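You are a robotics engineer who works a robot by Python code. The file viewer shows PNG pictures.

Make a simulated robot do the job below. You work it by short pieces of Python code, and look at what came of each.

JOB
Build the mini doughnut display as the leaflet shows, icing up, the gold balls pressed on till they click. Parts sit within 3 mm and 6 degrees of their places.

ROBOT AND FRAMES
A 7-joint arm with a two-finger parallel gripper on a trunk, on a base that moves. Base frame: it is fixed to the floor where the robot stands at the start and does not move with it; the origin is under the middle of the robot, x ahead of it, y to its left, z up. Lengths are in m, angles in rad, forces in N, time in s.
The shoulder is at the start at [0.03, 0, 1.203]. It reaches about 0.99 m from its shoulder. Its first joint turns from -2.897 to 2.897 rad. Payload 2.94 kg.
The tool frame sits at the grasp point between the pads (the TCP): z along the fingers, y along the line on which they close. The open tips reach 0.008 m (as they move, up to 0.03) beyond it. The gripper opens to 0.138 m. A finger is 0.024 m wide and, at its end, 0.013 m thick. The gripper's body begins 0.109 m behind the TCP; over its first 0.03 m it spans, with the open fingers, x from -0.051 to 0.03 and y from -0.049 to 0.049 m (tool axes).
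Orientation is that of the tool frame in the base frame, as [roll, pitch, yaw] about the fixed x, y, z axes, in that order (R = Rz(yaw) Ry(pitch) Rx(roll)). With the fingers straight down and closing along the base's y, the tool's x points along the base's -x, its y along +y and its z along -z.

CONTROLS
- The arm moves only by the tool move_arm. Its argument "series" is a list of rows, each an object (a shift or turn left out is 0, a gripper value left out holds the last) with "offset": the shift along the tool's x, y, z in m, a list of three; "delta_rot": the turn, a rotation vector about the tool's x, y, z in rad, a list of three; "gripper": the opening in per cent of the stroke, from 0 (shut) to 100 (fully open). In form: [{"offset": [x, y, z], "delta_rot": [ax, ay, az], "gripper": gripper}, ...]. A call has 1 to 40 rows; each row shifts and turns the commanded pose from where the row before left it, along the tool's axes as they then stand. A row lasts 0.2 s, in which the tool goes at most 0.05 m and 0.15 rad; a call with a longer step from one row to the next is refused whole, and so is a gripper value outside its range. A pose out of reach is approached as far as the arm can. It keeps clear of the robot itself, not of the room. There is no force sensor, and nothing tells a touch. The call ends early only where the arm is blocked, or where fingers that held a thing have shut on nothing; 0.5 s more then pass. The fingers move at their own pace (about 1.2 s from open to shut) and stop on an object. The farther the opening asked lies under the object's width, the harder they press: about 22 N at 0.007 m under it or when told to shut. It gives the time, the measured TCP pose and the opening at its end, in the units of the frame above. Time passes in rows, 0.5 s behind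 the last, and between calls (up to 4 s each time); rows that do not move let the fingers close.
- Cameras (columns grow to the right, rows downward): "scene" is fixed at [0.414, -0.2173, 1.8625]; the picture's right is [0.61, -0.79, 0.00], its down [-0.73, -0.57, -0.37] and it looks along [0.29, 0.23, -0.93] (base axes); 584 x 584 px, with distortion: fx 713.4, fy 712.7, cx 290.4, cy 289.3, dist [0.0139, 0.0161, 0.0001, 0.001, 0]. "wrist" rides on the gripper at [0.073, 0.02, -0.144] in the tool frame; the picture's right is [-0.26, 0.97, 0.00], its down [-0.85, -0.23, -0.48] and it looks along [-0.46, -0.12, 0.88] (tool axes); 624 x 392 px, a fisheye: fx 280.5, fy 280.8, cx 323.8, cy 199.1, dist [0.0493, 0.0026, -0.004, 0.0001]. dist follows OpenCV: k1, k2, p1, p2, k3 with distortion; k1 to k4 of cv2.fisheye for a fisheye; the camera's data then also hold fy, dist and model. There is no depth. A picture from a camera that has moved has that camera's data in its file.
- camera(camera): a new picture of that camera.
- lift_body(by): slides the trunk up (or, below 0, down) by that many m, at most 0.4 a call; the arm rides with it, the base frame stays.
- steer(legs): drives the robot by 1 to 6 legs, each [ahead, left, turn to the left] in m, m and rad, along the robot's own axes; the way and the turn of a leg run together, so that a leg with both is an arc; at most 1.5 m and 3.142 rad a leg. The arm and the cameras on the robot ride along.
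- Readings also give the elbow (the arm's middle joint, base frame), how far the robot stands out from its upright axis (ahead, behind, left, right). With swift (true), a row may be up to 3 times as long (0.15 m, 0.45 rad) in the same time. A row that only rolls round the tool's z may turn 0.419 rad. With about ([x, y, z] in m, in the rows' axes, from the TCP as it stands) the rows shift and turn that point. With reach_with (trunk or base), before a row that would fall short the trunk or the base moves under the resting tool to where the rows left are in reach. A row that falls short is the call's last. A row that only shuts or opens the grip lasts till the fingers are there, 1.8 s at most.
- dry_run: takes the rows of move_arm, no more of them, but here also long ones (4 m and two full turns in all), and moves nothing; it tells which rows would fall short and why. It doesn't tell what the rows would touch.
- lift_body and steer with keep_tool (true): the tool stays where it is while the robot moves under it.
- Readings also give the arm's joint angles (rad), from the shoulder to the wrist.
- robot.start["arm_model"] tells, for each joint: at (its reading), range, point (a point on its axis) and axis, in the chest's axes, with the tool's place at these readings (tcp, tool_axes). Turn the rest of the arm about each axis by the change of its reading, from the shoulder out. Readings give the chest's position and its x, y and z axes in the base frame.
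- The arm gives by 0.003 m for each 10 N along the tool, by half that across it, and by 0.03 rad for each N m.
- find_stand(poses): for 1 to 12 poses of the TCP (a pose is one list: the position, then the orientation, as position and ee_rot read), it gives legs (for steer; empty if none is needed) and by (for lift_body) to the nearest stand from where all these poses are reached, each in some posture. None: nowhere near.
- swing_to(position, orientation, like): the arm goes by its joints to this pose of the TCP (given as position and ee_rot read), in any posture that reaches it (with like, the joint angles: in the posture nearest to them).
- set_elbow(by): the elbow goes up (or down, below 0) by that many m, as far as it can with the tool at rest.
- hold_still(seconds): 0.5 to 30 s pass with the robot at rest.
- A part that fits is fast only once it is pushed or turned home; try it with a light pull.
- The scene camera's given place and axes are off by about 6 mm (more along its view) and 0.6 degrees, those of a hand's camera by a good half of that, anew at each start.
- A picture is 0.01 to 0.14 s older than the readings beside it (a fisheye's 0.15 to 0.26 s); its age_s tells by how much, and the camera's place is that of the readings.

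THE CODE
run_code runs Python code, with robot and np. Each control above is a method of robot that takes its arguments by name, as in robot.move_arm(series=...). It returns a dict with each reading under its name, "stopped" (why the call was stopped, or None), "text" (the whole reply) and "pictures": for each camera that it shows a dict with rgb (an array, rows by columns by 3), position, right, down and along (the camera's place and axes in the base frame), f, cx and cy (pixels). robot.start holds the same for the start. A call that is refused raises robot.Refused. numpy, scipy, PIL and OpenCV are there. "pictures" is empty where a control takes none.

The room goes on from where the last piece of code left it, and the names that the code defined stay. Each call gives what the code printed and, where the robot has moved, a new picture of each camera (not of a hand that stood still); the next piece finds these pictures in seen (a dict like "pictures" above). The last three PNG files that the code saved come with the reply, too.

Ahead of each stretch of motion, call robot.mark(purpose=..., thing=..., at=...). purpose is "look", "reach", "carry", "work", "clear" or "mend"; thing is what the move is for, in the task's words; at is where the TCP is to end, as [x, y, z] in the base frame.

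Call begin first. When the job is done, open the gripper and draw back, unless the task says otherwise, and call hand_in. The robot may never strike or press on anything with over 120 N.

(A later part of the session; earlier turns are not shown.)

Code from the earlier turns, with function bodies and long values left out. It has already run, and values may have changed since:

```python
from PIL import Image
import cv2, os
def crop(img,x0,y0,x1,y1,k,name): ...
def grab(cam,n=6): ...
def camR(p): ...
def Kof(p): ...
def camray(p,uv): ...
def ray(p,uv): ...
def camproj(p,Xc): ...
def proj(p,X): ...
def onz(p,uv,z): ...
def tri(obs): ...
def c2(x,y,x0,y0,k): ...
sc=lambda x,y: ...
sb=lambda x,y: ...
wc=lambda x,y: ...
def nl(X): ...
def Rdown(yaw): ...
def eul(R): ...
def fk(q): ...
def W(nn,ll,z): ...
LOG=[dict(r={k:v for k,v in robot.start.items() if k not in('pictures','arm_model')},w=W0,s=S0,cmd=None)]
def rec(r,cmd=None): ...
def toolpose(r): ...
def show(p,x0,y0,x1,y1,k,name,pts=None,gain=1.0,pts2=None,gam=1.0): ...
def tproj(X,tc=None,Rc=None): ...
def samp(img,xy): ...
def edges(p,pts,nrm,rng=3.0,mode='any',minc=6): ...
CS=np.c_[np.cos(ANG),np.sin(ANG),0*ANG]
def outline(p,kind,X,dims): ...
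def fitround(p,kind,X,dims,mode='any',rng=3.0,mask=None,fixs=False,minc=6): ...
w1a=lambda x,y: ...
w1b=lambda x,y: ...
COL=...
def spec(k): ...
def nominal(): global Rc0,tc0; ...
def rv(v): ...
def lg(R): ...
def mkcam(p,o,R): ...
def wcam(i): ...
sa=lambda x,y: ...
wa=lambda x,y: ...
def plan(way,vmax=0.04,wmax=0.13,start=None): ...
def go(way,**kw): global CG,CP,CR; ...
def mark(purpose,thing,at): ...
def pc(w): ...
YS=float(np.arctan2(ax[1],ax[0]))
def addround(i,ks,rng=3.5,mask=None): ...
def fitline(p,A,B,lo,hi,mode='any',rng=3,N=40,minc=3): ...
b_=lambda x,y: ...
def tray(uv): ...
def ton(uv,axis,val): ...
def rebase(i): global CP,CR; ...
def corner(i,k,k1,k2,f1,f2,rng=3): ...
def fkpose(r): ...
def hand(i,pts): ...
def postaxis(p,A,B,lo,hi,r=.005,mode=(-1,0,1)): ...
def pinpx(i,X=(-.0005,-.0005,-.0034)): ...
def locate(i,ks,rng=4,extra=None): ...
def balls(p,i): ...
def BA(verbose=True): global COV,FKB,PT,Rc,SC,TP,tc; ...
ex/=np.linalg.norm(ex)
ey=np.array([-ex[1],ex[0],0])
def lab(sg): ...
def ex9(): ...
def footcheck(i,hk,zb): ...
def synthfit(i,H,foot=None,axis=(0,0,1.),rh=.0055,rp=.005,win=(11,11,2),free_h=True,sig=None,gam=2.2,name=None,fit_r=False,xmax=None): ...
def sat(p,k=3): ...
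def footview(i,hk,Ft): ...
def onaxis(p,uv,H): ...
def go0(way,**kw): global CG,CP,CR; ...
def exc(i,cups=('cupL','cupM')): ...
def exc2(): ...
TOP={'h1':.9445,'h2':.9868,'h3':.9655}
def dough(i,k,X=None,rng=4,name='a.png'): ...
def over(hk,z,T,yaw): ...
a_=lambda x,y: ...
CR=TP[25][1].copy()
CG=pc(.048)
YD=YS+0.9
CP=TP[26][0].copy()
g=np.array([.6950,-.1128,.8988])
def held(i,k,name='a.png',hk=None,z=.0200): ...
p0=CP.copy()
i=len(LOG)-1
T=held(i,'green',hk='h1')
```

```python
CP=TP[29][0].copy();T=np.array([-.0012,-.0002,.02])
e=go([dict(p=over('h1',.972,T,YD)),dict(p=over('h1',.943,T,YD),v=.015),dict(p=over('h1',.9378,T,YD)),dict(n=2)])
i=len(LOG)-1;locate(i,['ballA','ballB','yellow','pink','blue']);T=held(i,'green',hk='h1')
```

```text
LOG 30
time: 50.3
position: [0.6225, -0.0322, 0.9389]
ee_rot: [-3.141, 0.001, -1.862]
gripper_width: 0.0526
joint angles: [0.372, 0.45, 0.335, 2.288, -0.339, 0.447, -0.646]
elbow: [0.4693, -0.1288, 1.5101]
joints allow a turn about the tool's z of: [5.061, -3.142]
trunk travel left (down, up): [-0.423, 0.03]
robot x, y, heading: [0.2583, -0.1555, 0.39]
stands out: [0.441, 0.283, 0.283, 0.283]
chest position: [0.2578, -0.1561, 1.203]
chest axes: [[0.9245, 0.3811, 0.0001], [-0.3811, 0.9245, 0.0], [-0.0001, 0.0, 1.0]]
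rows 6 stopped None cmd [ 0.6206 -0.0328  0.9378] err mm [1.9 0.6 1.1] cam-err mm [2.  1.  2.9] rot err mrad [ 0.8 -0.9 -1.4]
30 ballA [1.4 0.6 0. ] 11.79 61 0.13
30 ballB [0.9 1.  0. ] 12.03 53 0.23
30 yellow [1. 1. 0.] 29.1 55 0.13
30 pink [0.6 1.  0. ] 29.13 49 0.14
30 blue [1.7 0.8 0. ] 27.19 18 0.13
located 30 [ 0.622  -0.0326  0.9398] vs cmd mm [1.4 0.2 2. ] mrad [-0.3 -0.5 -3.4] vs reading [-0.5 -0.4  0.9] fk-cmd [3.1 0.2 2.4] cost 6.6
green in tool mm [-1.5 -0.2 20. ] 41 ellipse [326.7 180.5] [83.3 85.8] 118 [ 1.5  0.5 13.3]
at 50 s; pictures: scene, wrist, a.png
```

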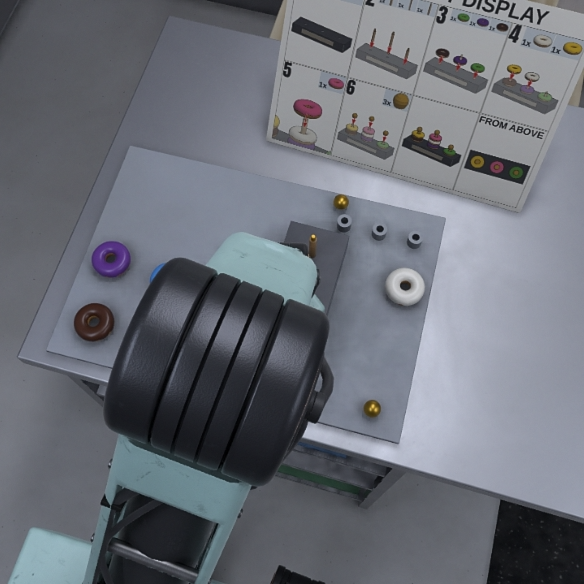

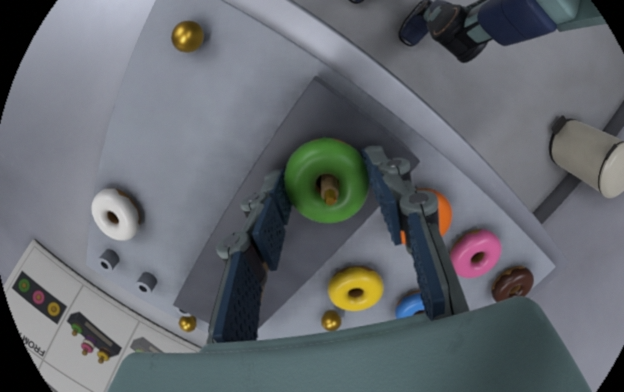

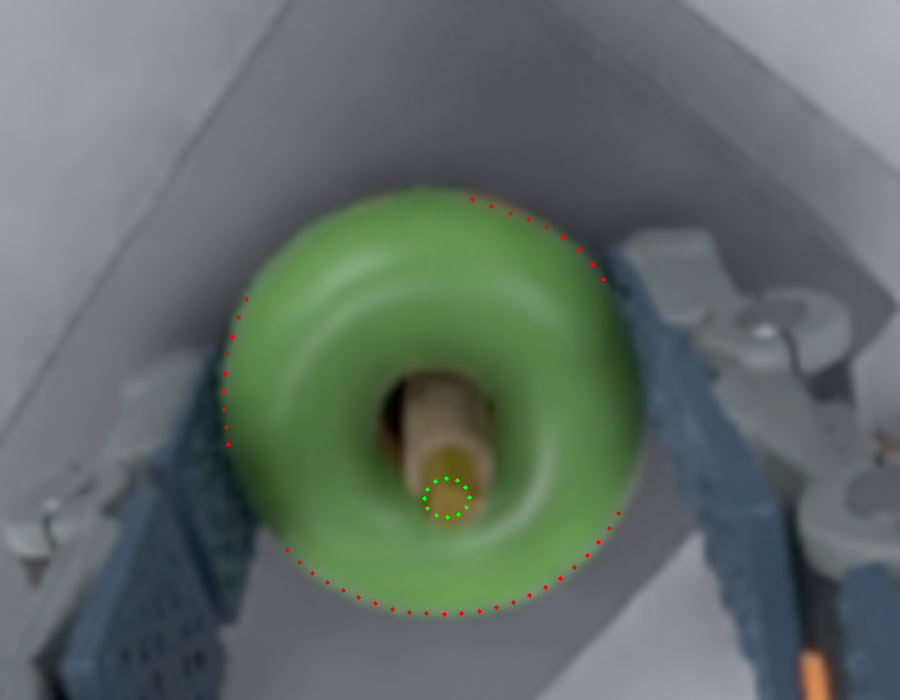

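```python
STACK={'h1':1,'h2':0,'h3':0};BALL={};LOOSEP=['purple','brown','white','yellow','pink','blue','orange','ballA','ballB','ballC'];DH=.0213
def obstacles(skip=()):
    O={}
    for k in TOP:
        c=PT[k];P_=[np.array([c[0],c[1],z])+.005*CS[::18] for z in np.arange(TOP[k],c[2],-.006)]
        P_+=[np.array([c[0],c[1],z])+r_*CS[::3] for z in np.arange(c[2]+DH*STACK[k],c[2],-.007) for r_ in(.029,.015)]
        if k in BALL: P_+=[np.array([c[0],c[1],TOP[k]+z])+.012*CS[::9] for z in(-.005,.004,.014)]
        O[k]=np.vstack(P_)
    O['stand']=np.array([PT['h2']+ex*a+ey*b for a in np.linspace(-.13,.13,40) for b in np.linspace(-.045,.045,7)])
    for k in LOOSEP: O[k]=np.vstack([PT[k]+(.012 if k[:4]=='ball' else .029)*f_*CS[::3]+[0,0,z] for f_,z in((1,.003),(.7,.011))])
    for k in('cupL','cupS','cupM'): O[k]=PT[k]+.0115*CS[::6]
    return {k:v for k,v in O.items() if k not in skip}
def boxd(X,lo,hi): return np.linalg.norm(np.maximum(np.maximum(np.array(lo)-X,X-np.array(hi)),0),axis=1)
def clear(way,skip=(),hold=None,start=None):
    p,R,g=(CP.copy(),CR.copy(),CG) if start is None else start;O=obstacles(skip);best={k:9 for k in O}
    for w in way:
        p1=np.array(w.get('p',p),float);R1=w['R'] if 'R' in w else (Rdown(w['yaw']) if 'yaw' in w else R);g1=w.get('g',g);dr=lg(R.T@R1)
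        for s_ in np.linspace(0,1,12):
            pp=p+(p1-p)*s_;RR=R@rv(dr*s_);h0,h1=min(g,g1)*.00069,max(g,g1)*.00069
            for k,X in O.items():
                Y=(X-pp)@RR;A=Y.copy();A[:,1]=np.abs(A[:,1])
                d=min(boxd(A,[-.012,h0,0],[.012,h1+.014,.03]).min(),boxd(A,[-.016,h0,-.11],[.016,max(h1+.023,.05),0]).min(),boxd(Y,[-.055,-.06,-.3],[.1,.06,-.109]).min())
                if hold: d=min(d,np.hypot(np.maximum(np.hypot(Y[:,0],Y[:,1])-hold,0),np.maximum(np.abs(Y[:,2]-.022)-.012,0)).min())
                best[k]=min(best[k],d)
        p,R,g=p1,R1,g1
    print('clearance mm',{k:round(float(v)*1e3) for k,v in best.items() if v<.03});return min(best.values())
p0=CP.copy()+[-.0012,-.0004,.0012]
mark('clear','green doughnut',[*p0[:2],.985])
r=go0([dict(p=p0),dict(g=pc(.074)),dict(p=[*p0[:2],.985],v=.025)])
CP=CP+[.0005,0,.0003]
g=np.array([*PT['purple'][:2],.8988])
way=[dict(p=W(.565,-.19,.992),v=.045),dict(p=g+[0,-.02,.075],v=.048),dict(p=g+[0,0,.045]),dict(p=g+[0,0,.008],v=.02),dict(p=g),dict(n=2)]
if clear(way)>.004:
    mark('reach','purple doughnut',g)
    e=go(way);i=len(LOG)-1;locate(i,['pink','blue','yellow','orange','brown','ballB']);T=dough(i,'purple')
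```

```text
rows 4 stopped None t 52.0 err mm [ 1.7 -0.2  2.3] width 0.0739
clearance mm {'h1': 22, 'h2': 24, 'purple': 8}
LOG 31
time: 54.7
position: [0.5992, 0.2711, 0.9004]
ee_rot: [-3.141, 0.001, -1.862]
gripper_width: 0.0739
joint angles: [-0.265, 0.836, 0.363, 1.693, -0.424, 0.693, -0.037]
elbow: [0.5074, 0.0431, 1.4218]
joints allow a turn about the tool's z of: [4.189, -3.491]
trunk travel left (down, up): [-0.423, 0.03]
robot x, y, heading: [0.2583, -0.1555, 0.39]
stands out: [0.535, 0.283, 0.318, 0.283]
chest position: [0.2579, -0.1561, 1.2032]
chest axes: [[0.9245, 0.3811, 0.0], [-0.3811, 0.9245, 0.0], [0.0, 0.0, 1.0]]
rows 13 stopped None cmd [0.5982 0.2717 0.8988] err mm [ 1.  -0.6  1.6] cam-err mm [ 0.1 -1.5  0. ] rot err mrad [ 0.8 -0.9 -1.4]
pink none
31 blue [0.1 0.1 0. ] 28.86 51 0.19
31 yellow [0.  0.3 0. ] 29.22 51 0.24
orange none
31 brown [-0.3  0.1  0. ] 28.86 51 0.08
31 ballB [ 1.5 -0.4  0. ] 11.8 61 0.14
located 31 [0.5991 0.2705 0.8988] vs cmd mm [ 0.9 -1.3  0. ] mrad [-0.3  0.5 -2.2] vs reading [-0.1 -0.6 -1.6] fk-cmd [ 1.3 -1.3  0.9] cost 9.1
purple [0.5978 0.2713 0.8795] in tool mm [-0.4  1.5 19.3] r 28.5 62
at 55 s; pictures: scene, wrist, a.png
```

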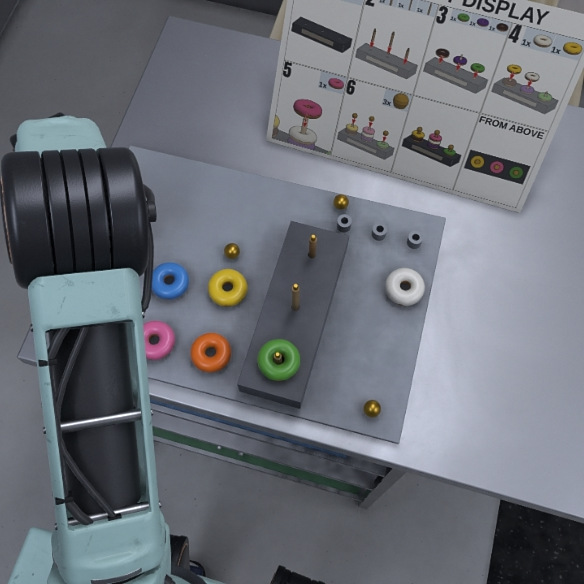

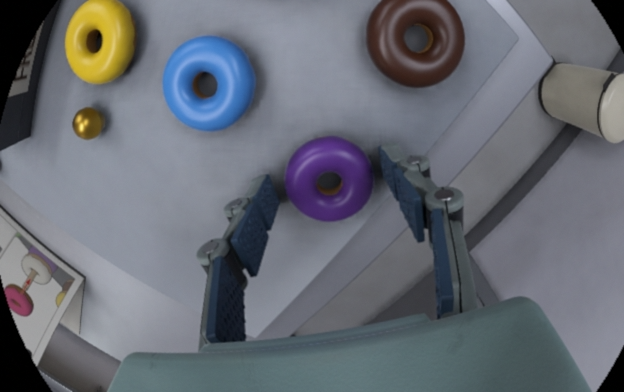

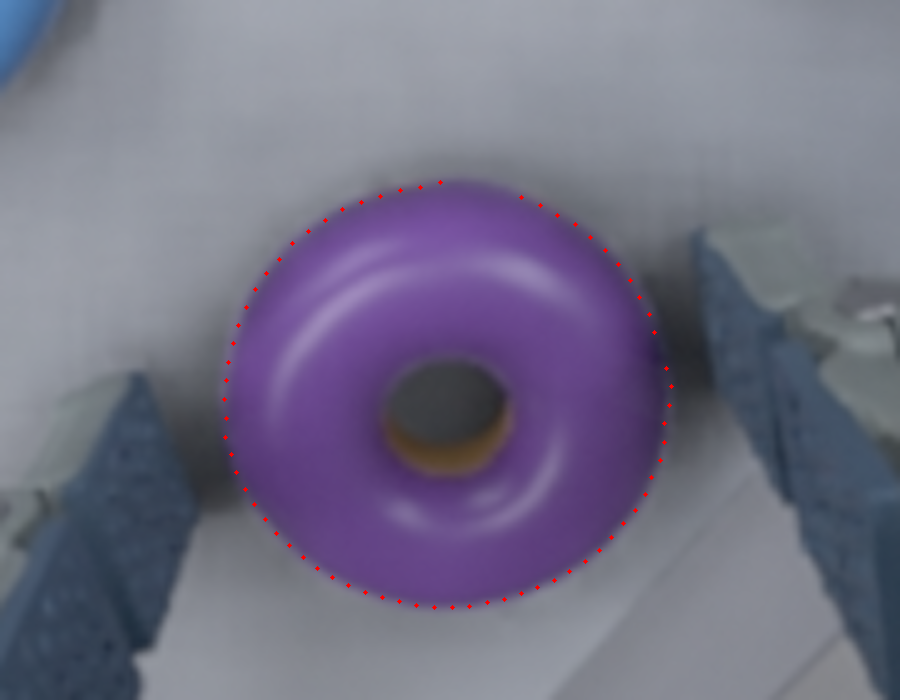

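```python
def grip(k,T,marks):
    i=len(LOG)-1;d=TP[i][1]@np.array([T[0]+.0005,T[1],0]);g=CP+[d[0],d[1],np.clip(.8990-TP[i][0][2],-.002,.002)]
    mark('reach',k+' doughnut',g)
    go([dict(p=g,g=pc(.066)),dict(g=pc(.053))]);i+=1;locate(i,marks);return held(i,k,z=TP[i][0][2]-.8794)
def carry(k,hk,T,mid,marks):
    LOOSEP.remove(k) if k in LOOSEP else None
    zh=TOP[hk]+.037
    way=[dict(p=CP+[0,0,.012]),dict(p=CP+[0,0,.04])]+mid+[dict(p=over(hk,zh+.009,T,YD),v=.03),dict(p=over(hk,zh,T,YD)),dict(n=2)]
    if clear(way,hold=.029)<.002: return None
    mark('carry',k+' doughnut',over(hk,.9393+DH*STACK[hk],T,YD))
    e=go(way);i=len(LOG)-1
    if e['r']['stopped']: return None
    locate(i,marks);return held(i,k,'b.png',hk=hk,z=T[2])
T=grip('purple',T,['blue','yellow','brown','ballB'])
if T is not None and .050<LOG[-1]['r']['gripper_width']<.058:
    T=carry('purple','h2',T,[dict(p=W(.655,-.03,.985)),dict(p=W(.649,-.17,1.03)),dict(p=W(.647,-.24,1.035))],['ballA','ballB','yellow','blue','pink','brown'])
```

```text
LOG 32
time: 55.7
position: [0.5988, 0.2716, 0.8982]
ee_rot: [-3.141, 0.001, -1.862]
gripper_width: 0.054
joint angles: [-0.267, 0.834, 0.361, 1.695, -0.424, 0.691, -0.035]
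elbow: [0.5087, 0.0454, 1.4204]
joints allow a turn about the tool's z of: [4.189, -3.491]
trunk travel left (down, up): [-0.423, 0.03]
robot x, y, heading: [0.2583, -0.1555, 0.39]
stands out: [0.534, 0.283, 0.319, 0.283]
chest position: [0.2579, -0.1561, 1.2032]
chest axes: [[0.9245, 0.3811, 0.0], [-0.3811, 0.9245, 0.0], [0.0, 0.0, 1.0]]
rows 2 stopped None cmd [0.5967 0.2721 0.899 ] err mm [ 2.1 -0.5 -0.8] cam-err mm [1.2 0.1 0.2] rot err mrad [ 0.8 -0.9 -1.4]
32 blue [1.1 0.3 0. ] 28.77 51 0.21
32 yellow [0.9 0.5 0. ] 29.1 48 0.23
32 brown [1.  0.2 0. ] 28.79 52 0.09
32 ballB [ 2.1 -0.1  0. ] 11.76 60 0.1
located 32 [0.5979 0.2712 0.8986] vs cmd mm [ 1.2 -0.9 -0.4] mrad [-0.2 -0.4 -2.9] vs reading [-0.9 -0.4  0.4] fk-cmd [ 2.7 -1.7  1. ] cost 9.5
purple in tool mm [-0.2 -0.3 19.2] 61 ellipse [326.1 179.2] [83.9 86.4] 106 
clearance mm {'h2': 3}
LOG 33
time: 58.8
position: [0.7005, 0.0002, 1.0253]
ee_rot: [-3.141, 0.001, -1.862]
gripper_width: 0.0532
joint angles: [0.4, 0.424, 0.414, 1.967, -0.234, 0.796, -0.742]
elbow: [0.4634, -0.1335, 1.5179]
joints allow a turn about the tool's z of: [4.887, -2.967]
trunk travel left (down, up): [-0.423, 0.03]
robot x, y, heading: [0.2583, -0.1555, 0.39]
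stands out: [0.525, 0.283, 0.283, 0.283]
chest position: [0.2579, -0.1561, 1.2032]
chest axes: [[0.9245, 0.3811, -0.0001], [-0.3811, 0.9245, 0.0], [0.0001, 0.0, 1.0]]
rows 15 stopped None cmd [ 0.7    -0.0002  1.0238] err mm [0.5 0.4 1.5] cam-err mm [-0.5  1.6  2.2] rot err mrad [ 0.8 -0.9 -1.4]
ballA none
33 ballB [ 0.8 -0.1  0. ] 11.55 64 0.13
33 yellow [ 0.4 -1.   0. ] 28.84 20 0.16
33 blue [ 0.9 -0.6  0. ] 28.58 42 0.06
33 pink [ 1.1 -0.9  0. ] 28.85 72 0.13
33 brown [ 1.  -1.1  0. ] 28.61 59 0.13
located 33 [0.6998 0.001  1.0259] vs cmd mm [-0.2  1.2  2.1] mrad [ 0.7  0.3 -2.5] vs reading [-0.7  0.8  0.6] fk-cmd [1.3 1.  2.2] cost 5.3
purple in tool mm [-0.1  0.1 19.2] 47 ellipse [326.6 179. ] [83.  86.1] 108 [ -0.5   1.2 100.2]
at 59 s; pictures: scene, wrist, a.png, b.png
```

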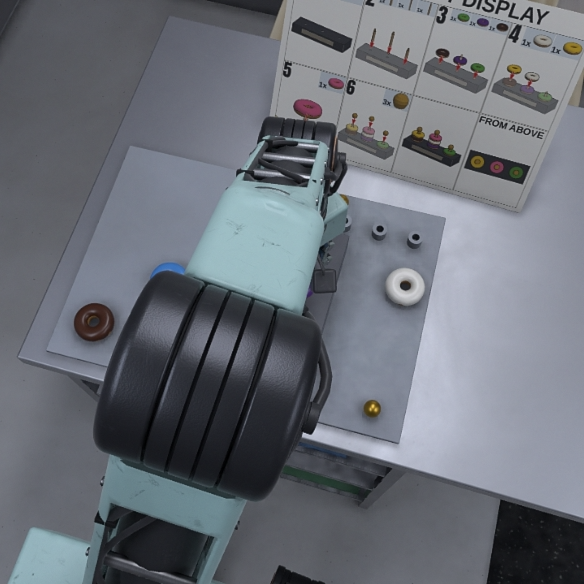

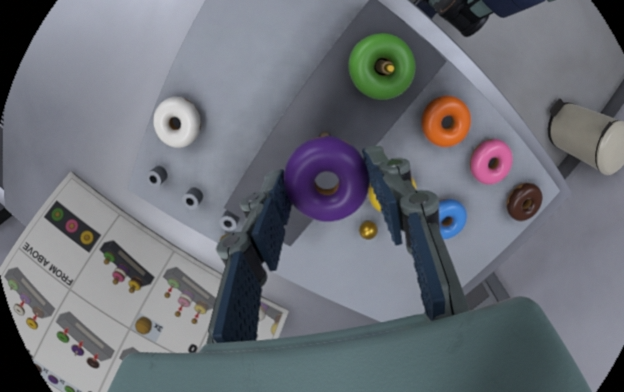

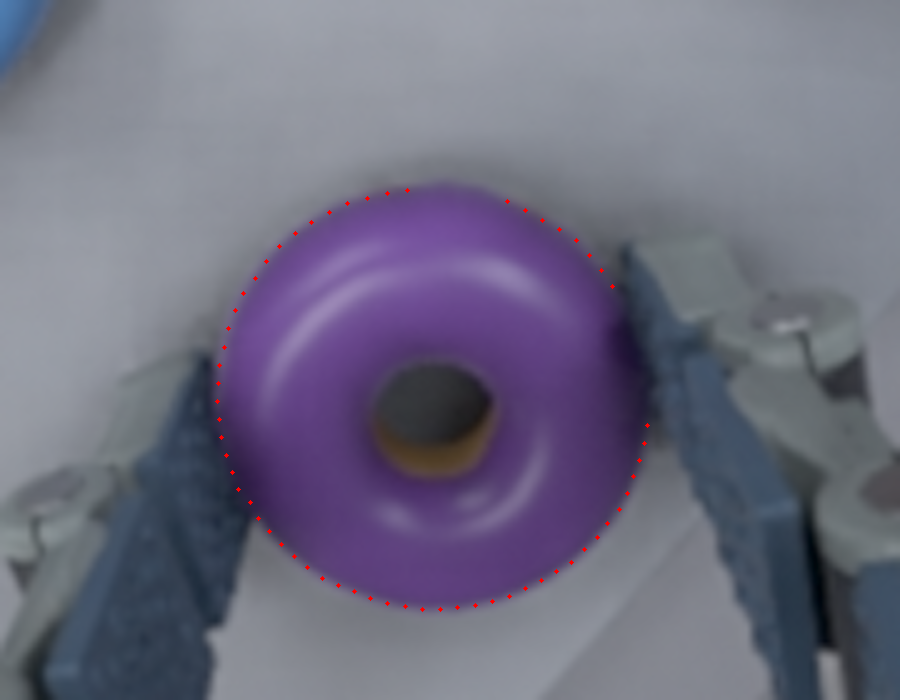

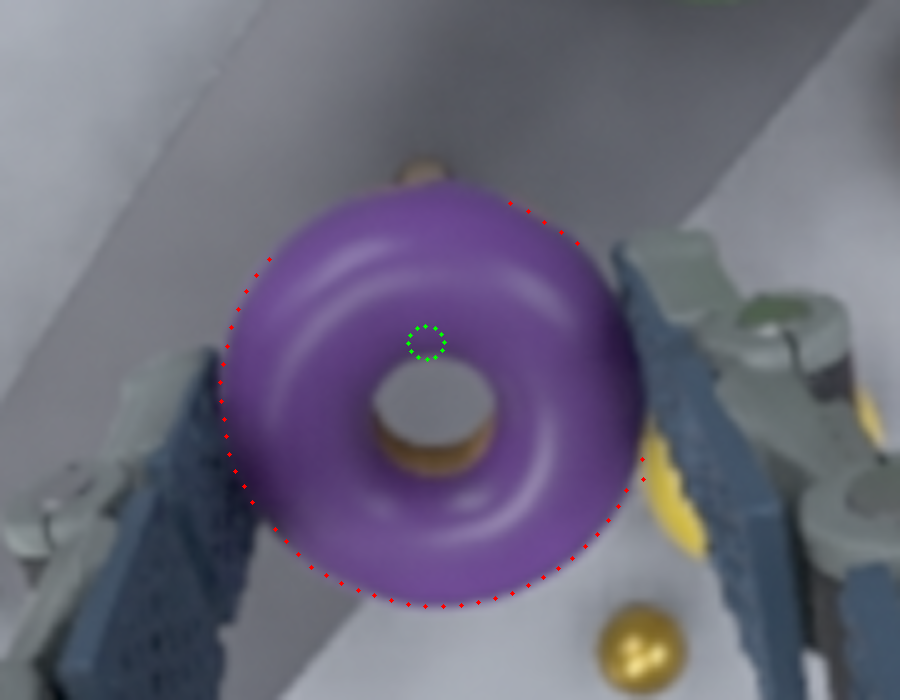

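```python
def lower(k,hk,T,marks,bias=(0,0)):
    global CP
    i=len(LOG)-1;CP=TP[i][0].copy()+[bias[0],bias[1],0];zf=PT[hk][2]+DH*STACK[hk]+.0129+T[2]-.0003
    e=go([dict(p=over(hk,CP[2]-.008,T,YD)),dict(p=over(hk,zf+.005,T,YD),v=.017),dict(p=over(hk,zf,T,YD)),dict(n=2)]);i+=1
    locate(i,marks);return held(i,k,hk=hk,z=T[2])
show(LOG[33]['w'],0,165,240,392,4,'c.png');Image.open('c.png').rotate(180+38,expand=True).save('c.png')
T=lower('purple','h2',T,['white','ballB','orange','blue','pink','brown'],bias=(.0006,0))
```

```text
LOG 34
time: 60.7
position: [0.6993, -0.0008, 0.9392]
ee_rot: [-3.141, -0.001, -1.862]
gripper_width: 0.0532
joint angles: [0.347, 0.6, 0.351, 2.002, -0.354, 0.6, -0.644]
elbow: [0.5142, -0.1221, 1.4815]
joints allow a turn about the tool's z of: [4.887, -2.967]
trunk travel left (down, up): [-0.423, 0.03]
robot x, y, heading: [0.2583, -0.1555, 0.39]
stands out: [0.525, 0.283, 0.283, 0.283]
chest position: [0.256, -0.1547, 1.2035]
chest axes: [[0.9245, 0.3811, 0.0012], [-0.3811, 0.9245, 0.0001], [-0.001, -0.0006, 1.0]]
rows 9 stopped None cmd [ 0.7003 -0.0002  0.9383] err mm [-1.  -0.6  0.9] cam-err mm [-0.8  0.4  3. ] rot err mrad [-1.1 -0.3 -1.4]
34 white [0.9 1.5 0. ] 29.3 56 0.22
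34 ballB [-0.1  3.   0. ] 11.66 58 0.09
34 orange [-0.8  1.5  0. ] 28.84 58 0.2
34 blue [-1.1  2.6  0. ] 28.58 51 0.08
34 pink [-1.4  2.1  0. ] 28.88 59 0.12
34 brown [-1.5  2.2  0. ] 28.62 53 0.14
located 34 [ 0.6998 -0.001   0.9392] vs cmd mm [-0.5 -0.9  0.9] mrad [-2.5  0.  -3.4] vs reading [ 0.5 -0.2  0. ] fk-cmd [-0.7  1.2  2. ] cost 9.3
purple in tool mm [ 0.1  0.1 19.2] 43 ellipse [326.5 178.7] [84.3 86.4] 115 [-0.6 -1.1 13.5]
at 61 s; pictures: scene, wrist, c.png, a.png
```

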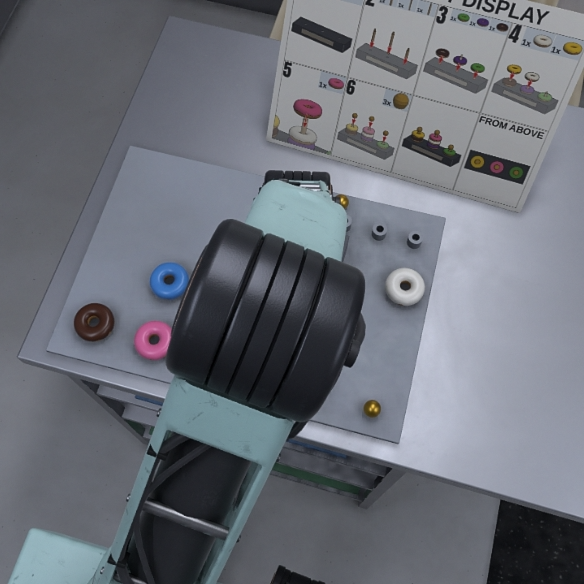

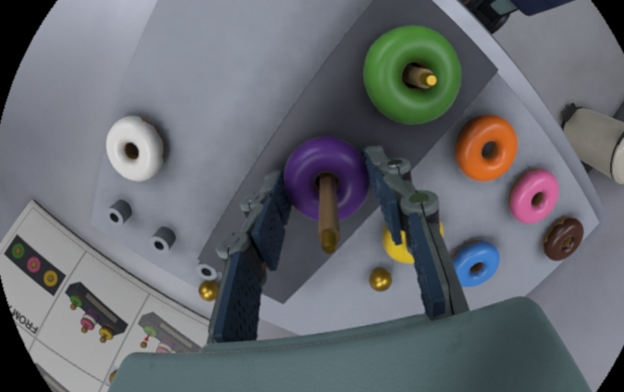

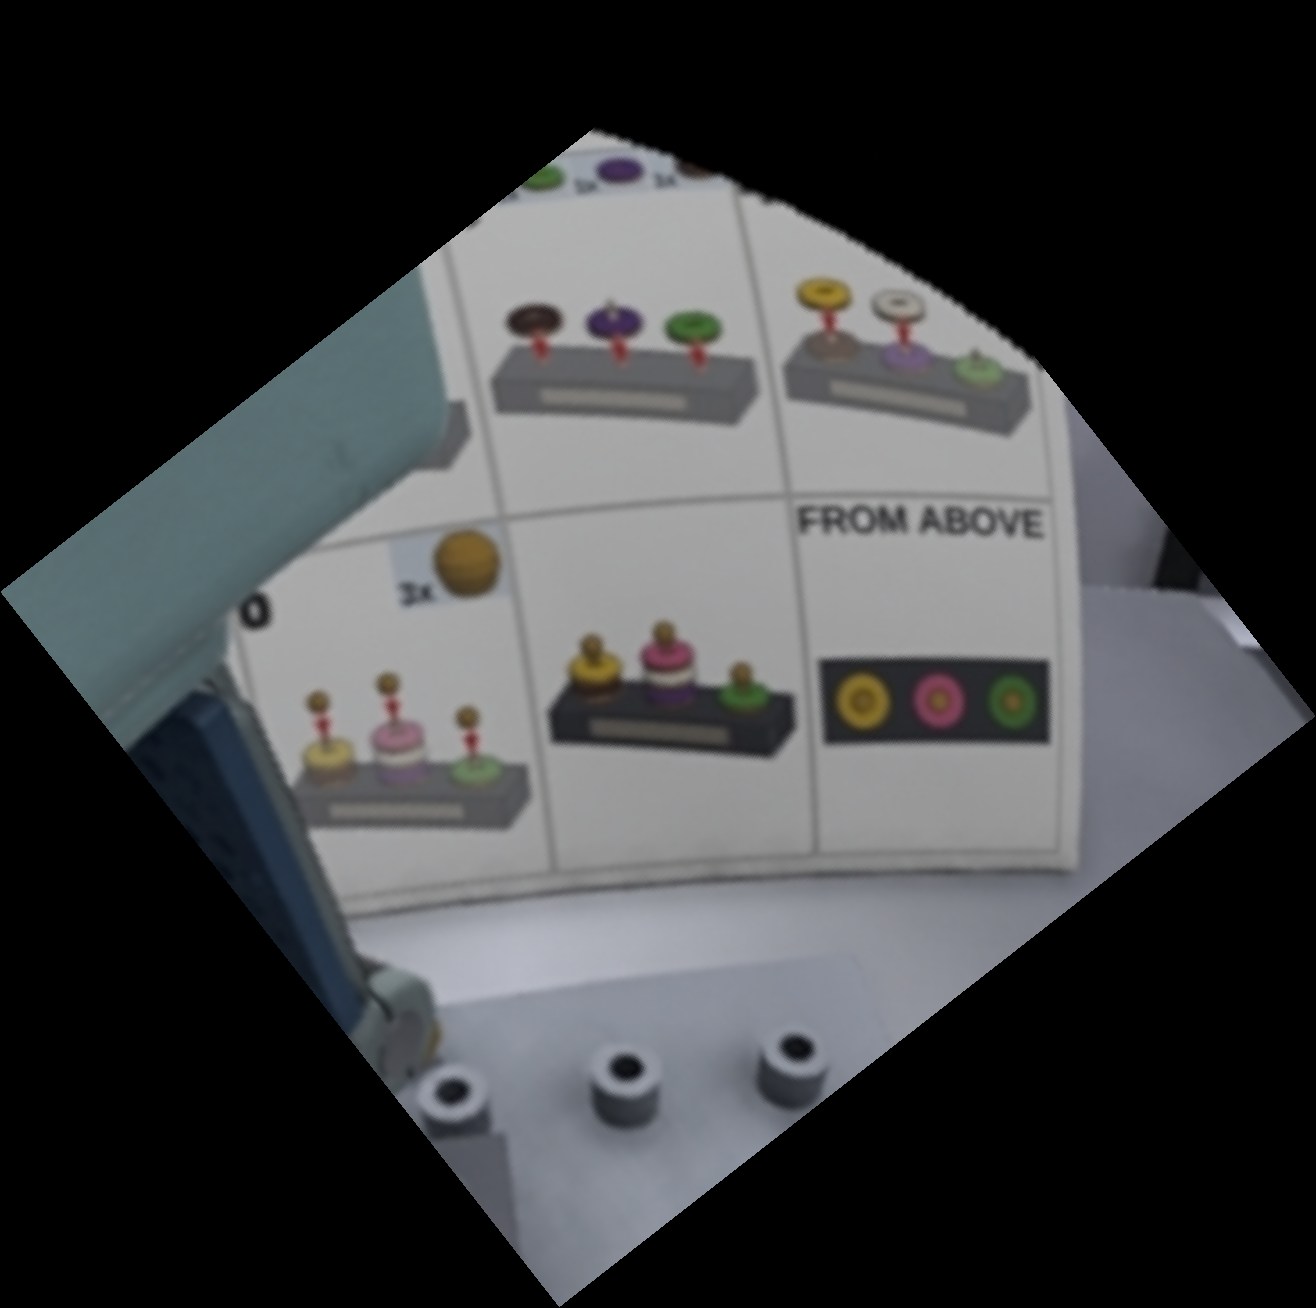

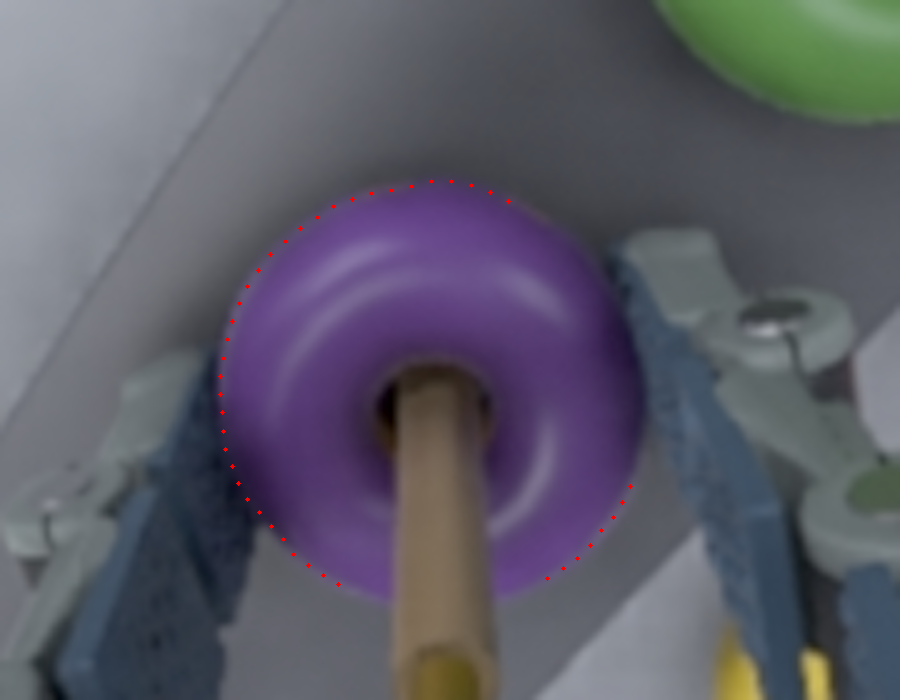

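```python
def release(k,hk,T):
    i=len(LOG)-1;off=hand(i,T)[0]-PT[hk];p0=CP+[-.7*off[0],-.7*off[1],.0006];zu=TOP[hk]+.037
    mark('clear',k+' doughnut',[*p0[:2],zu]);STACK[hk]+=1
    return go0([dict(p=p0),dict(g=pc(.074)),dict(p=[*p0[:2],zu],v=.03)])
def reach(k,mid,marks,bias=(0,0,0),**kw):
    global CP
    CP=CP+bias
    g=np.array([*PT[k][:2],.8988])
    way=mid+[dict(p=g+[0,0,.045]),dict(p=g+[0,0,.008],v=.02),dict(p=g),dict(n=2)]
    if clear(way)<.004: return None
    mark('reach',k+' doughnut',g)
    e=go(way,**kw);i=len(LOG)-1;locate(i,marks);return dough(i,k)
release('purple','h2',T)
T=reach('brown',[dict(p=W(.63,-.2,1.025),v=.04),dict(p=W(.563,-.015,.975),v=.049)],['pink','blue','orange'],bias=(.0005,-.0008,.0005))
```

```text
rows 5 stopped None t 62.4 err mm [ 1.  -0.2  0.1] width 0.0738
clearance mm {'h2': 13, 'brown': 8}
LOG 35
time: 65.0
position: [0.5126, 0.2205, 0.8975]
ee_rot: [-3.141, -0.001, -1.862]
gripper_width: 0.0738
joint angles: [-0.326, 0.682, 0.354, 2.037, -0.473, 0.503, 0.14]
elbow: [0.4665, 0.0331, 1.4588]
joints allow a turn about the tool's z of: [4.189, -3.665]
trunk travel left (down, up): [-0.423, 0.03]
robot x, y, heading: [0.2583, -0.1555, 0.39]
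stands out: [0.435, 0.283, 0.304, 0.283]
chest position: [0.2578, -0.1553, 1.2027]
chest axes: [[0.9245, 0.3811, 0.0002], [-0.3811, 0.9245, 0.0002], [-0.0002, -0.0003, 1.0]]
rows 13 stopped None cmd [0.5099 0.2213 0.8988] err mm [ 2.7 -0.8 -1.3] cam-err mm [ 1.2 -1.9 -1.2] rot err mrad [-1.1 -0.3 -1.4]
35 pink [ 1.3 -0.   0. ] 28.94 51 0.24
35 blue [1.6 0.3 0. ] 28.92 54 0.11
35 orange [0.9 0.1 0. ] 29.32 49 0.28
located 35 [0.5113 0.22   0.8974] vs cmd mm [ 1.4 -1.3 -1.4] mrad [-1.2  0.4 -2.4] vs reading [-1.3 -0.5 -0.1] fk-cmd [ 2.5 -0.7 -0.5] cost 5.1
brown [0.5098 0.2214 0.8793] in tool mm [-0.9  1.9 18.1] r 28.8 48
at 65 s; pictures: scene, wrist, a.png
```

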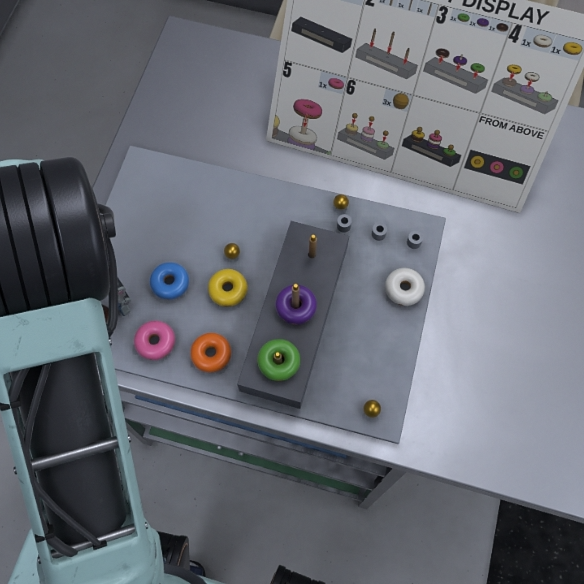

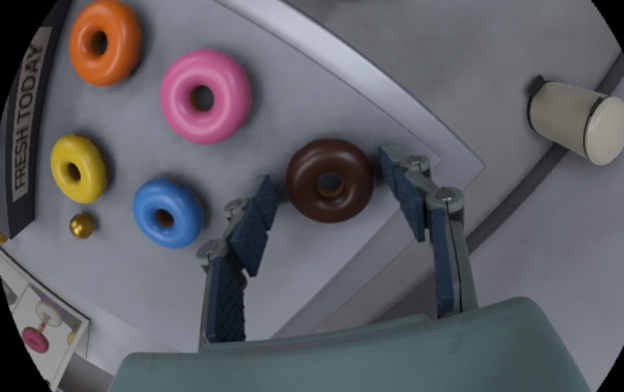

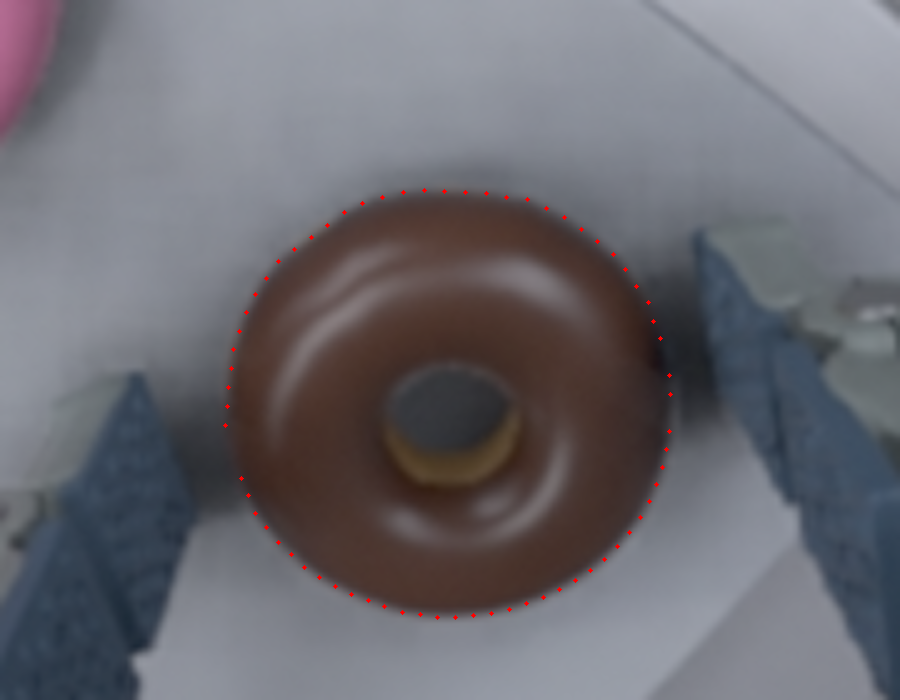

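```python
COL['brown']=[-3,1,2]
T=grip('brown',T,['pink','blue','orange'])
if T is not None and .050<LOG[-1]['r']['gripper_width']<.058:
    T=carry('brown','h3',T,[dict(p=W(.58,-.025,.978)),dict(p=W(.69,-.16,1.012),v=.046),dict(p=W(.725,-.24,1.014),v=.046)],['white','ballB','yellow','blue','pink','orange','ballC'])
```

```text
LOG 36
time: 66.3
position: [0.5084, 0.2214, 0.8995]
ee_rot: [-3.141, 0.003, -1.862]
gripper_width: 0.0539
joint angles: [-0.332, 0.677, 0.356, 2.04, -0.469, 0.503, 0.145]
elbow: [0.4643, 0.0293, 1.4662]
joints allow a turn about the tool's z of: [4.189, -3.665]
trunk travel left (down, up): [-0.423, 0.03]
robot x, y, heading: [0.2583, -0.1555, 0.39]
stands out: [0.432, 0.283, 0.306, 0.283]
chest position: [0.2577, -0.1552, 1.2026]
chest axes: [[0.9245, 0.3811, 0.0003], [-0.3811, 0.9245, 0.0002], [-0.0002, -0.0002, 1.0]]
rows 2 stopped None cmd [0.5082 0.2222 0.9004] err mm [ 0.2 -0.8 -0.9] cam-err mm [ 0.6 -1.4  0.4] rot err mrad [ 2.7 -1.4 -1.4]
36 pink [0.5 0.5 0. ] 29.1 55 0.3
36 blue [1.2 0.7 0. ] 29.05 53 0.13
36 orange [0.3 0.3 0. ] 29.36 46 0.28
located 36 [0.5086 0.2213 0.8997] vs cmd mm [ 0.4 -0.9 -0.6] mrad [ 1.  -0.5 -2.7] vs reading [ 0.2 -0.1  0.2] fk-cmd [ 0.7  0.1 -0.5] cost 5.6
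brown in tool mm [-0.6 -0.1 20.3] 58 ellipse [326.6 179. ] [83.3 86.1] 102 
clearance mm {'h3': 3}
LOG 37
time: 69.5
position: [0.7804, 0.0313, 1.0017]
ee_rot: [-3.141, 0.001, -1.862]
gripper_width: 0.0528
joint angles: [0.346, 0.658, 0.407, 1.663, -0.318, 0.887, -0.7]
elbow: [0.5275, -0.1159, 1.4684]
joints allow a turn about the tool's z of: [4.712, -2.793]
trunk travel left (down, up): [-0.423, 0.03]
robot x, y, heading: [0.2583, -0.1555, 0.39]
stands out: [0.61, 0.283, 0.283, 0.283]
chest position: [0.2579, -0.155, 1.2026]
chest axes: [[0.9245, 0.3811, 0.0], [-0.3811, 0.9245, 0.0], [0.0, 0.0, 1.0]]
rows 15 stopped None cmd [0.7791 0.0311 1.0025] err mm [ 1.3  0.2 -0.8] cam-err mm [-0.1  0.4 -2.4] rot err mrad [ 0.8 -0.9 -1.4]
37 white [1.3 0.5 0. ] 28.91 60 0.11
37 ballB [ 0.2 -0.1  0. ] 11.06 36 0.19
37 yellow [1.  0.1 0. ] 28.61 65 0.12
37 blue [0.8 0.  0. ] 28.43 65 0.1
37 pink [ 1.2 -0.1  0. ] 28.68 63 0.1
37 orange [ 1.4 -0.   0. ] 28.74 65 0.21
37 ballC [-0.1 -3.3  0. ] 13.28 22 0.4
located 37 [0.7792 0.0313 1.0012] vs cmd mm [ 0.1  0.2 -1.3] mrad [ 0.4  0.  -2.3] vs reading [-1.2 -0.  -0.5] fk-cmd [ 0.4  0.7 -1.8] cost 5.5
brown in tool mm [-0.5 -0.2 20.3] 49 ellipse [326.3 178.9] [82.7 84.7] 124 [ 0.2  0.1 74.3]
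at 69 s; pictures: scene, wrist, a.png, b.png
```

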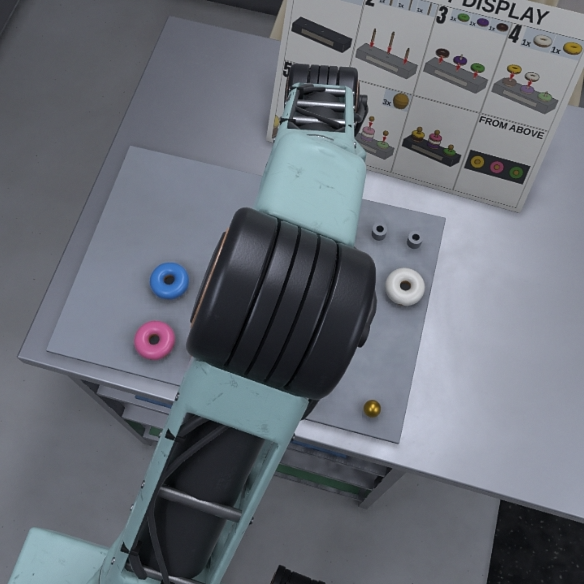

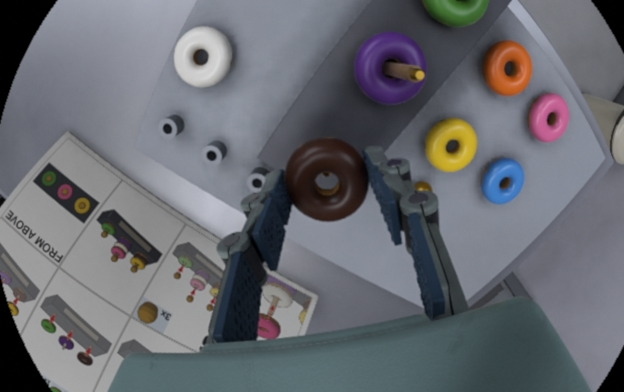

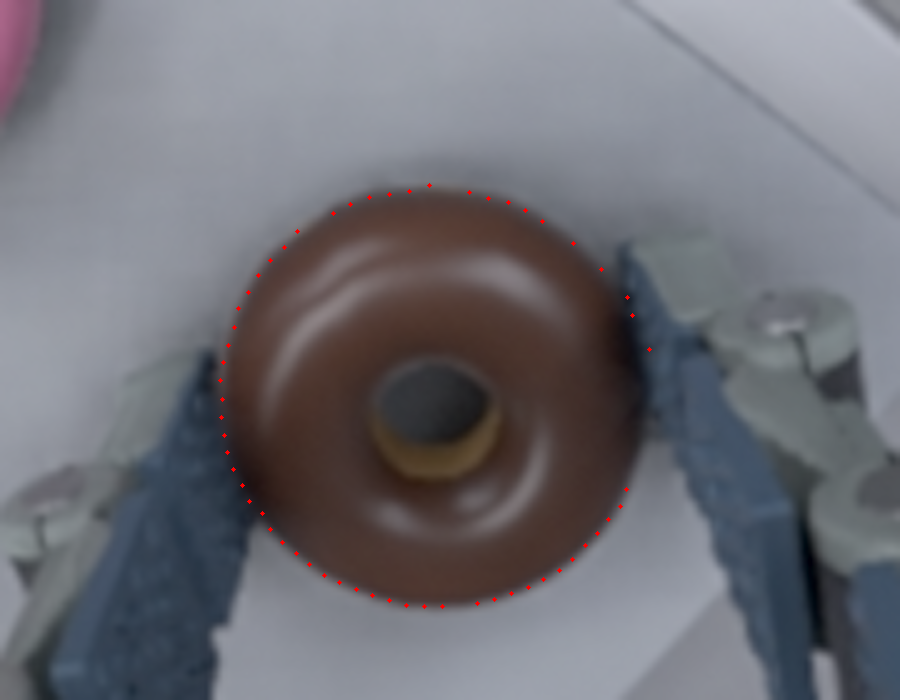

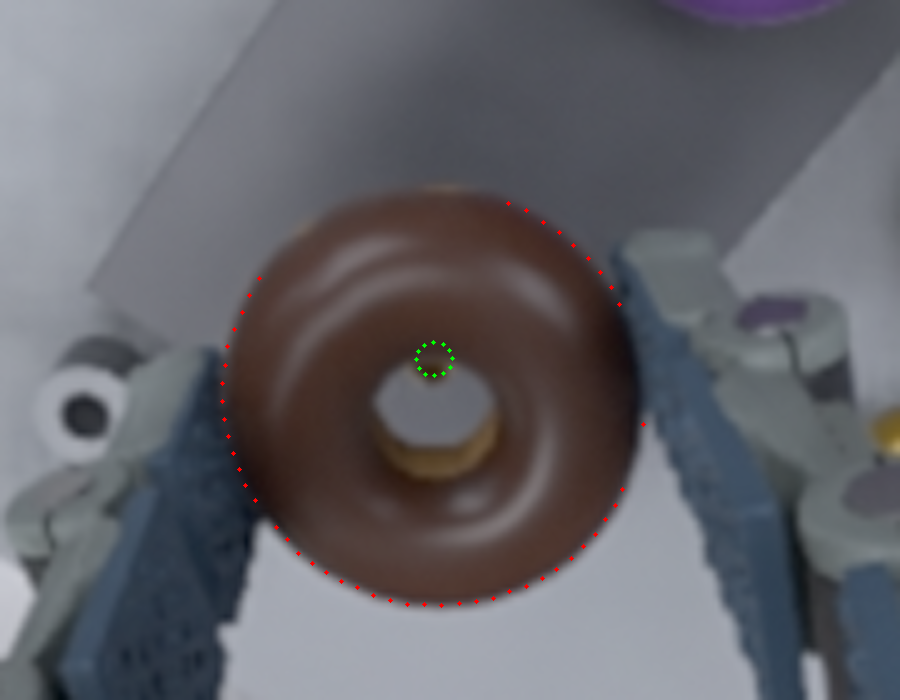

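```python
def seated(hk,T):
    if T is None: return False
    off=hand(len(LOG)-1,T)[0]-PT[hk]-[0,0,.0129+DH*STACK[hk]];print('off mm',(off*1e3).round(1));return np.hypot(*off[:2])<.003 and abs(off[2])<.003
T=lower('brown','h3',T,['white','yellow','blue','pink','orange'])
if seated('h3',T):
    release('brown','h3',T)
    T=reach('white',[dict(p=W(.731,-.34,1.004),v=.035),dict(p=W(.73,-.405,.98),v=.04)],['ballC'],bias=(0,0,0))
```

```text
LOG 38
time: 70.9
position: [0.7798, 0.0318, 0.9402]
ee_rot: [-3.141, 0.001, -1.862]
gripper_width: 0.0528
joint angles: [0.314, 0.763, 0.363, 1.677, -0.36, 0.768, -0.668]
elbow: [0.5543, -0.1103, 1.4412]
joints allow a turn about the tool's z of: [4.712, -2.793]
trunk travel left (down, up): [-0.423, 0.03]
robot x, y, heading: [0.2583, -0.1555, 0.39]
stands out: [0.611, 0.283, 0.283, 0.283]
chest position: [0.2577, -0.155, 1.2026]
chest axes: [[0.9245, 0.3811, 0.0002], [-0.3811, 0.9245, -0.0001], [-0.0002, 0.0, 1.0]]
rows 7 stopped None cmd [0.779  0.0312 0.9395] err mm [0.8 0.6 0.7] cam-err mm [ 0.7  1.3 -0.9] rot err mrad [ 0.8 -0.9 -1.4]
38 white [0.4 1.5 0. ] 29.11 56 0.16
38 yellow [0.  1.1 0. ] 28.74 58 0.12
38 blue [-0.5  1.2  0. ] 28.54 60 0.1
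38 pink [-0.6  1.2  0. ] 28.6 52 0.1
38 orange [0.3 0.7 0. ] 29.03 52 0.3
located 38 [0.7799 0.0314 0.9394] vs cmd mm [ 0.9  0.2 -0.1] mrad [-0.6 -0.2 -3.5] vs reading [ 0.1 -0.4 -0.8] fk-cmd [1.4 1.3 0.4] cost 9.3
brown in tool mm [-0.7  0.1 20.3] 44 ellipse [326.8 179.1] [82.8 85.5] 103 [ 0.7  0.4 12.5]
off mm [ 0.7  0.4 -0.4]
rows 5 stopped None t 72.8 err mm [ 1.8  1.9 -1.1] width 0.0737
clearance mm {'h2': 29, 'h3': 19, 'white': 8, 'cupM': 29}
LOG 39
time: 74.8
position: [0.8344, -0.1016, 0.8989]
ee_rot: [-3.141, 0.001, -1.862]
gripper_width: 0.0737
joint angles: [0.545, 0.89, 0.333, 1.564, -0.38, 0.752, -0.932]
elbow: [0.5815, -0.1807, 1.4026]
joints allow a turn about the tool's z of: [4.887, -2.443]
trunk travel left (down, up): [-0.423, 0.03]
robot x, y, heading: [0.2583, -0.1555, 0.39]
stands out: [0.61, 0.283, 0.283, 0.283]
chest position: [0.2579, -0.155, 1.2023]
chest axes: [[0.9245, 0.3811, 0.0], [-0.3811, 0.9245, 0.0], [0.0, 0.0, 1.0]]
rows 10 stopped None cmd [ 0.8337 -0.1008  0.8988] err mm [ 0.7 -0.8  0.1] cam-err mm [-0.4 -0.2 -0.8] rot err mrad [ 0.8 -0.9 -1.4]
39 ballC [-0.8 -2.9  0. ] 9.76 22 0.13
Traceback (most recent call last):
  File "code58", line 8, in <module>
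    T=reach('white',[dict(p=W(.731,-.34,1.004),v=.035),dict(p=W(.73,-.405,.98),v=.04)],['ballC'],bias=(0,0,0))
  File "code56", line 13, in reach
    e=go(way,**kw);i=len(LOG)-1;locate(i,marks);return dough(i,k)
                                ~~~~~~^^^^^^^^^
  File "code20", line 13, in locate
    o=least_squares(f,np.zeros(6),loss='soft_l1',f_scale=2); TP[i]=(b[0]+o.x[:3]*1e-3,rv(o.x[3:]*1e-3)@b[1])
  File "code20", line 11, in f
    q=camproj(W0,(np.array([PT[k] for k in kk])-t-Rt@tc)@(Rt@Rc))-np.array([OBS[(i,k)][0] for k in kk])
                  ~~~~~~~~~~~~~~~~~~~~~~~~~~~~~^~
ValueError: operands could not be broadcast together with shapes (0,) (3,)
at 75 s; pictures: scene, wrist, a.png
```

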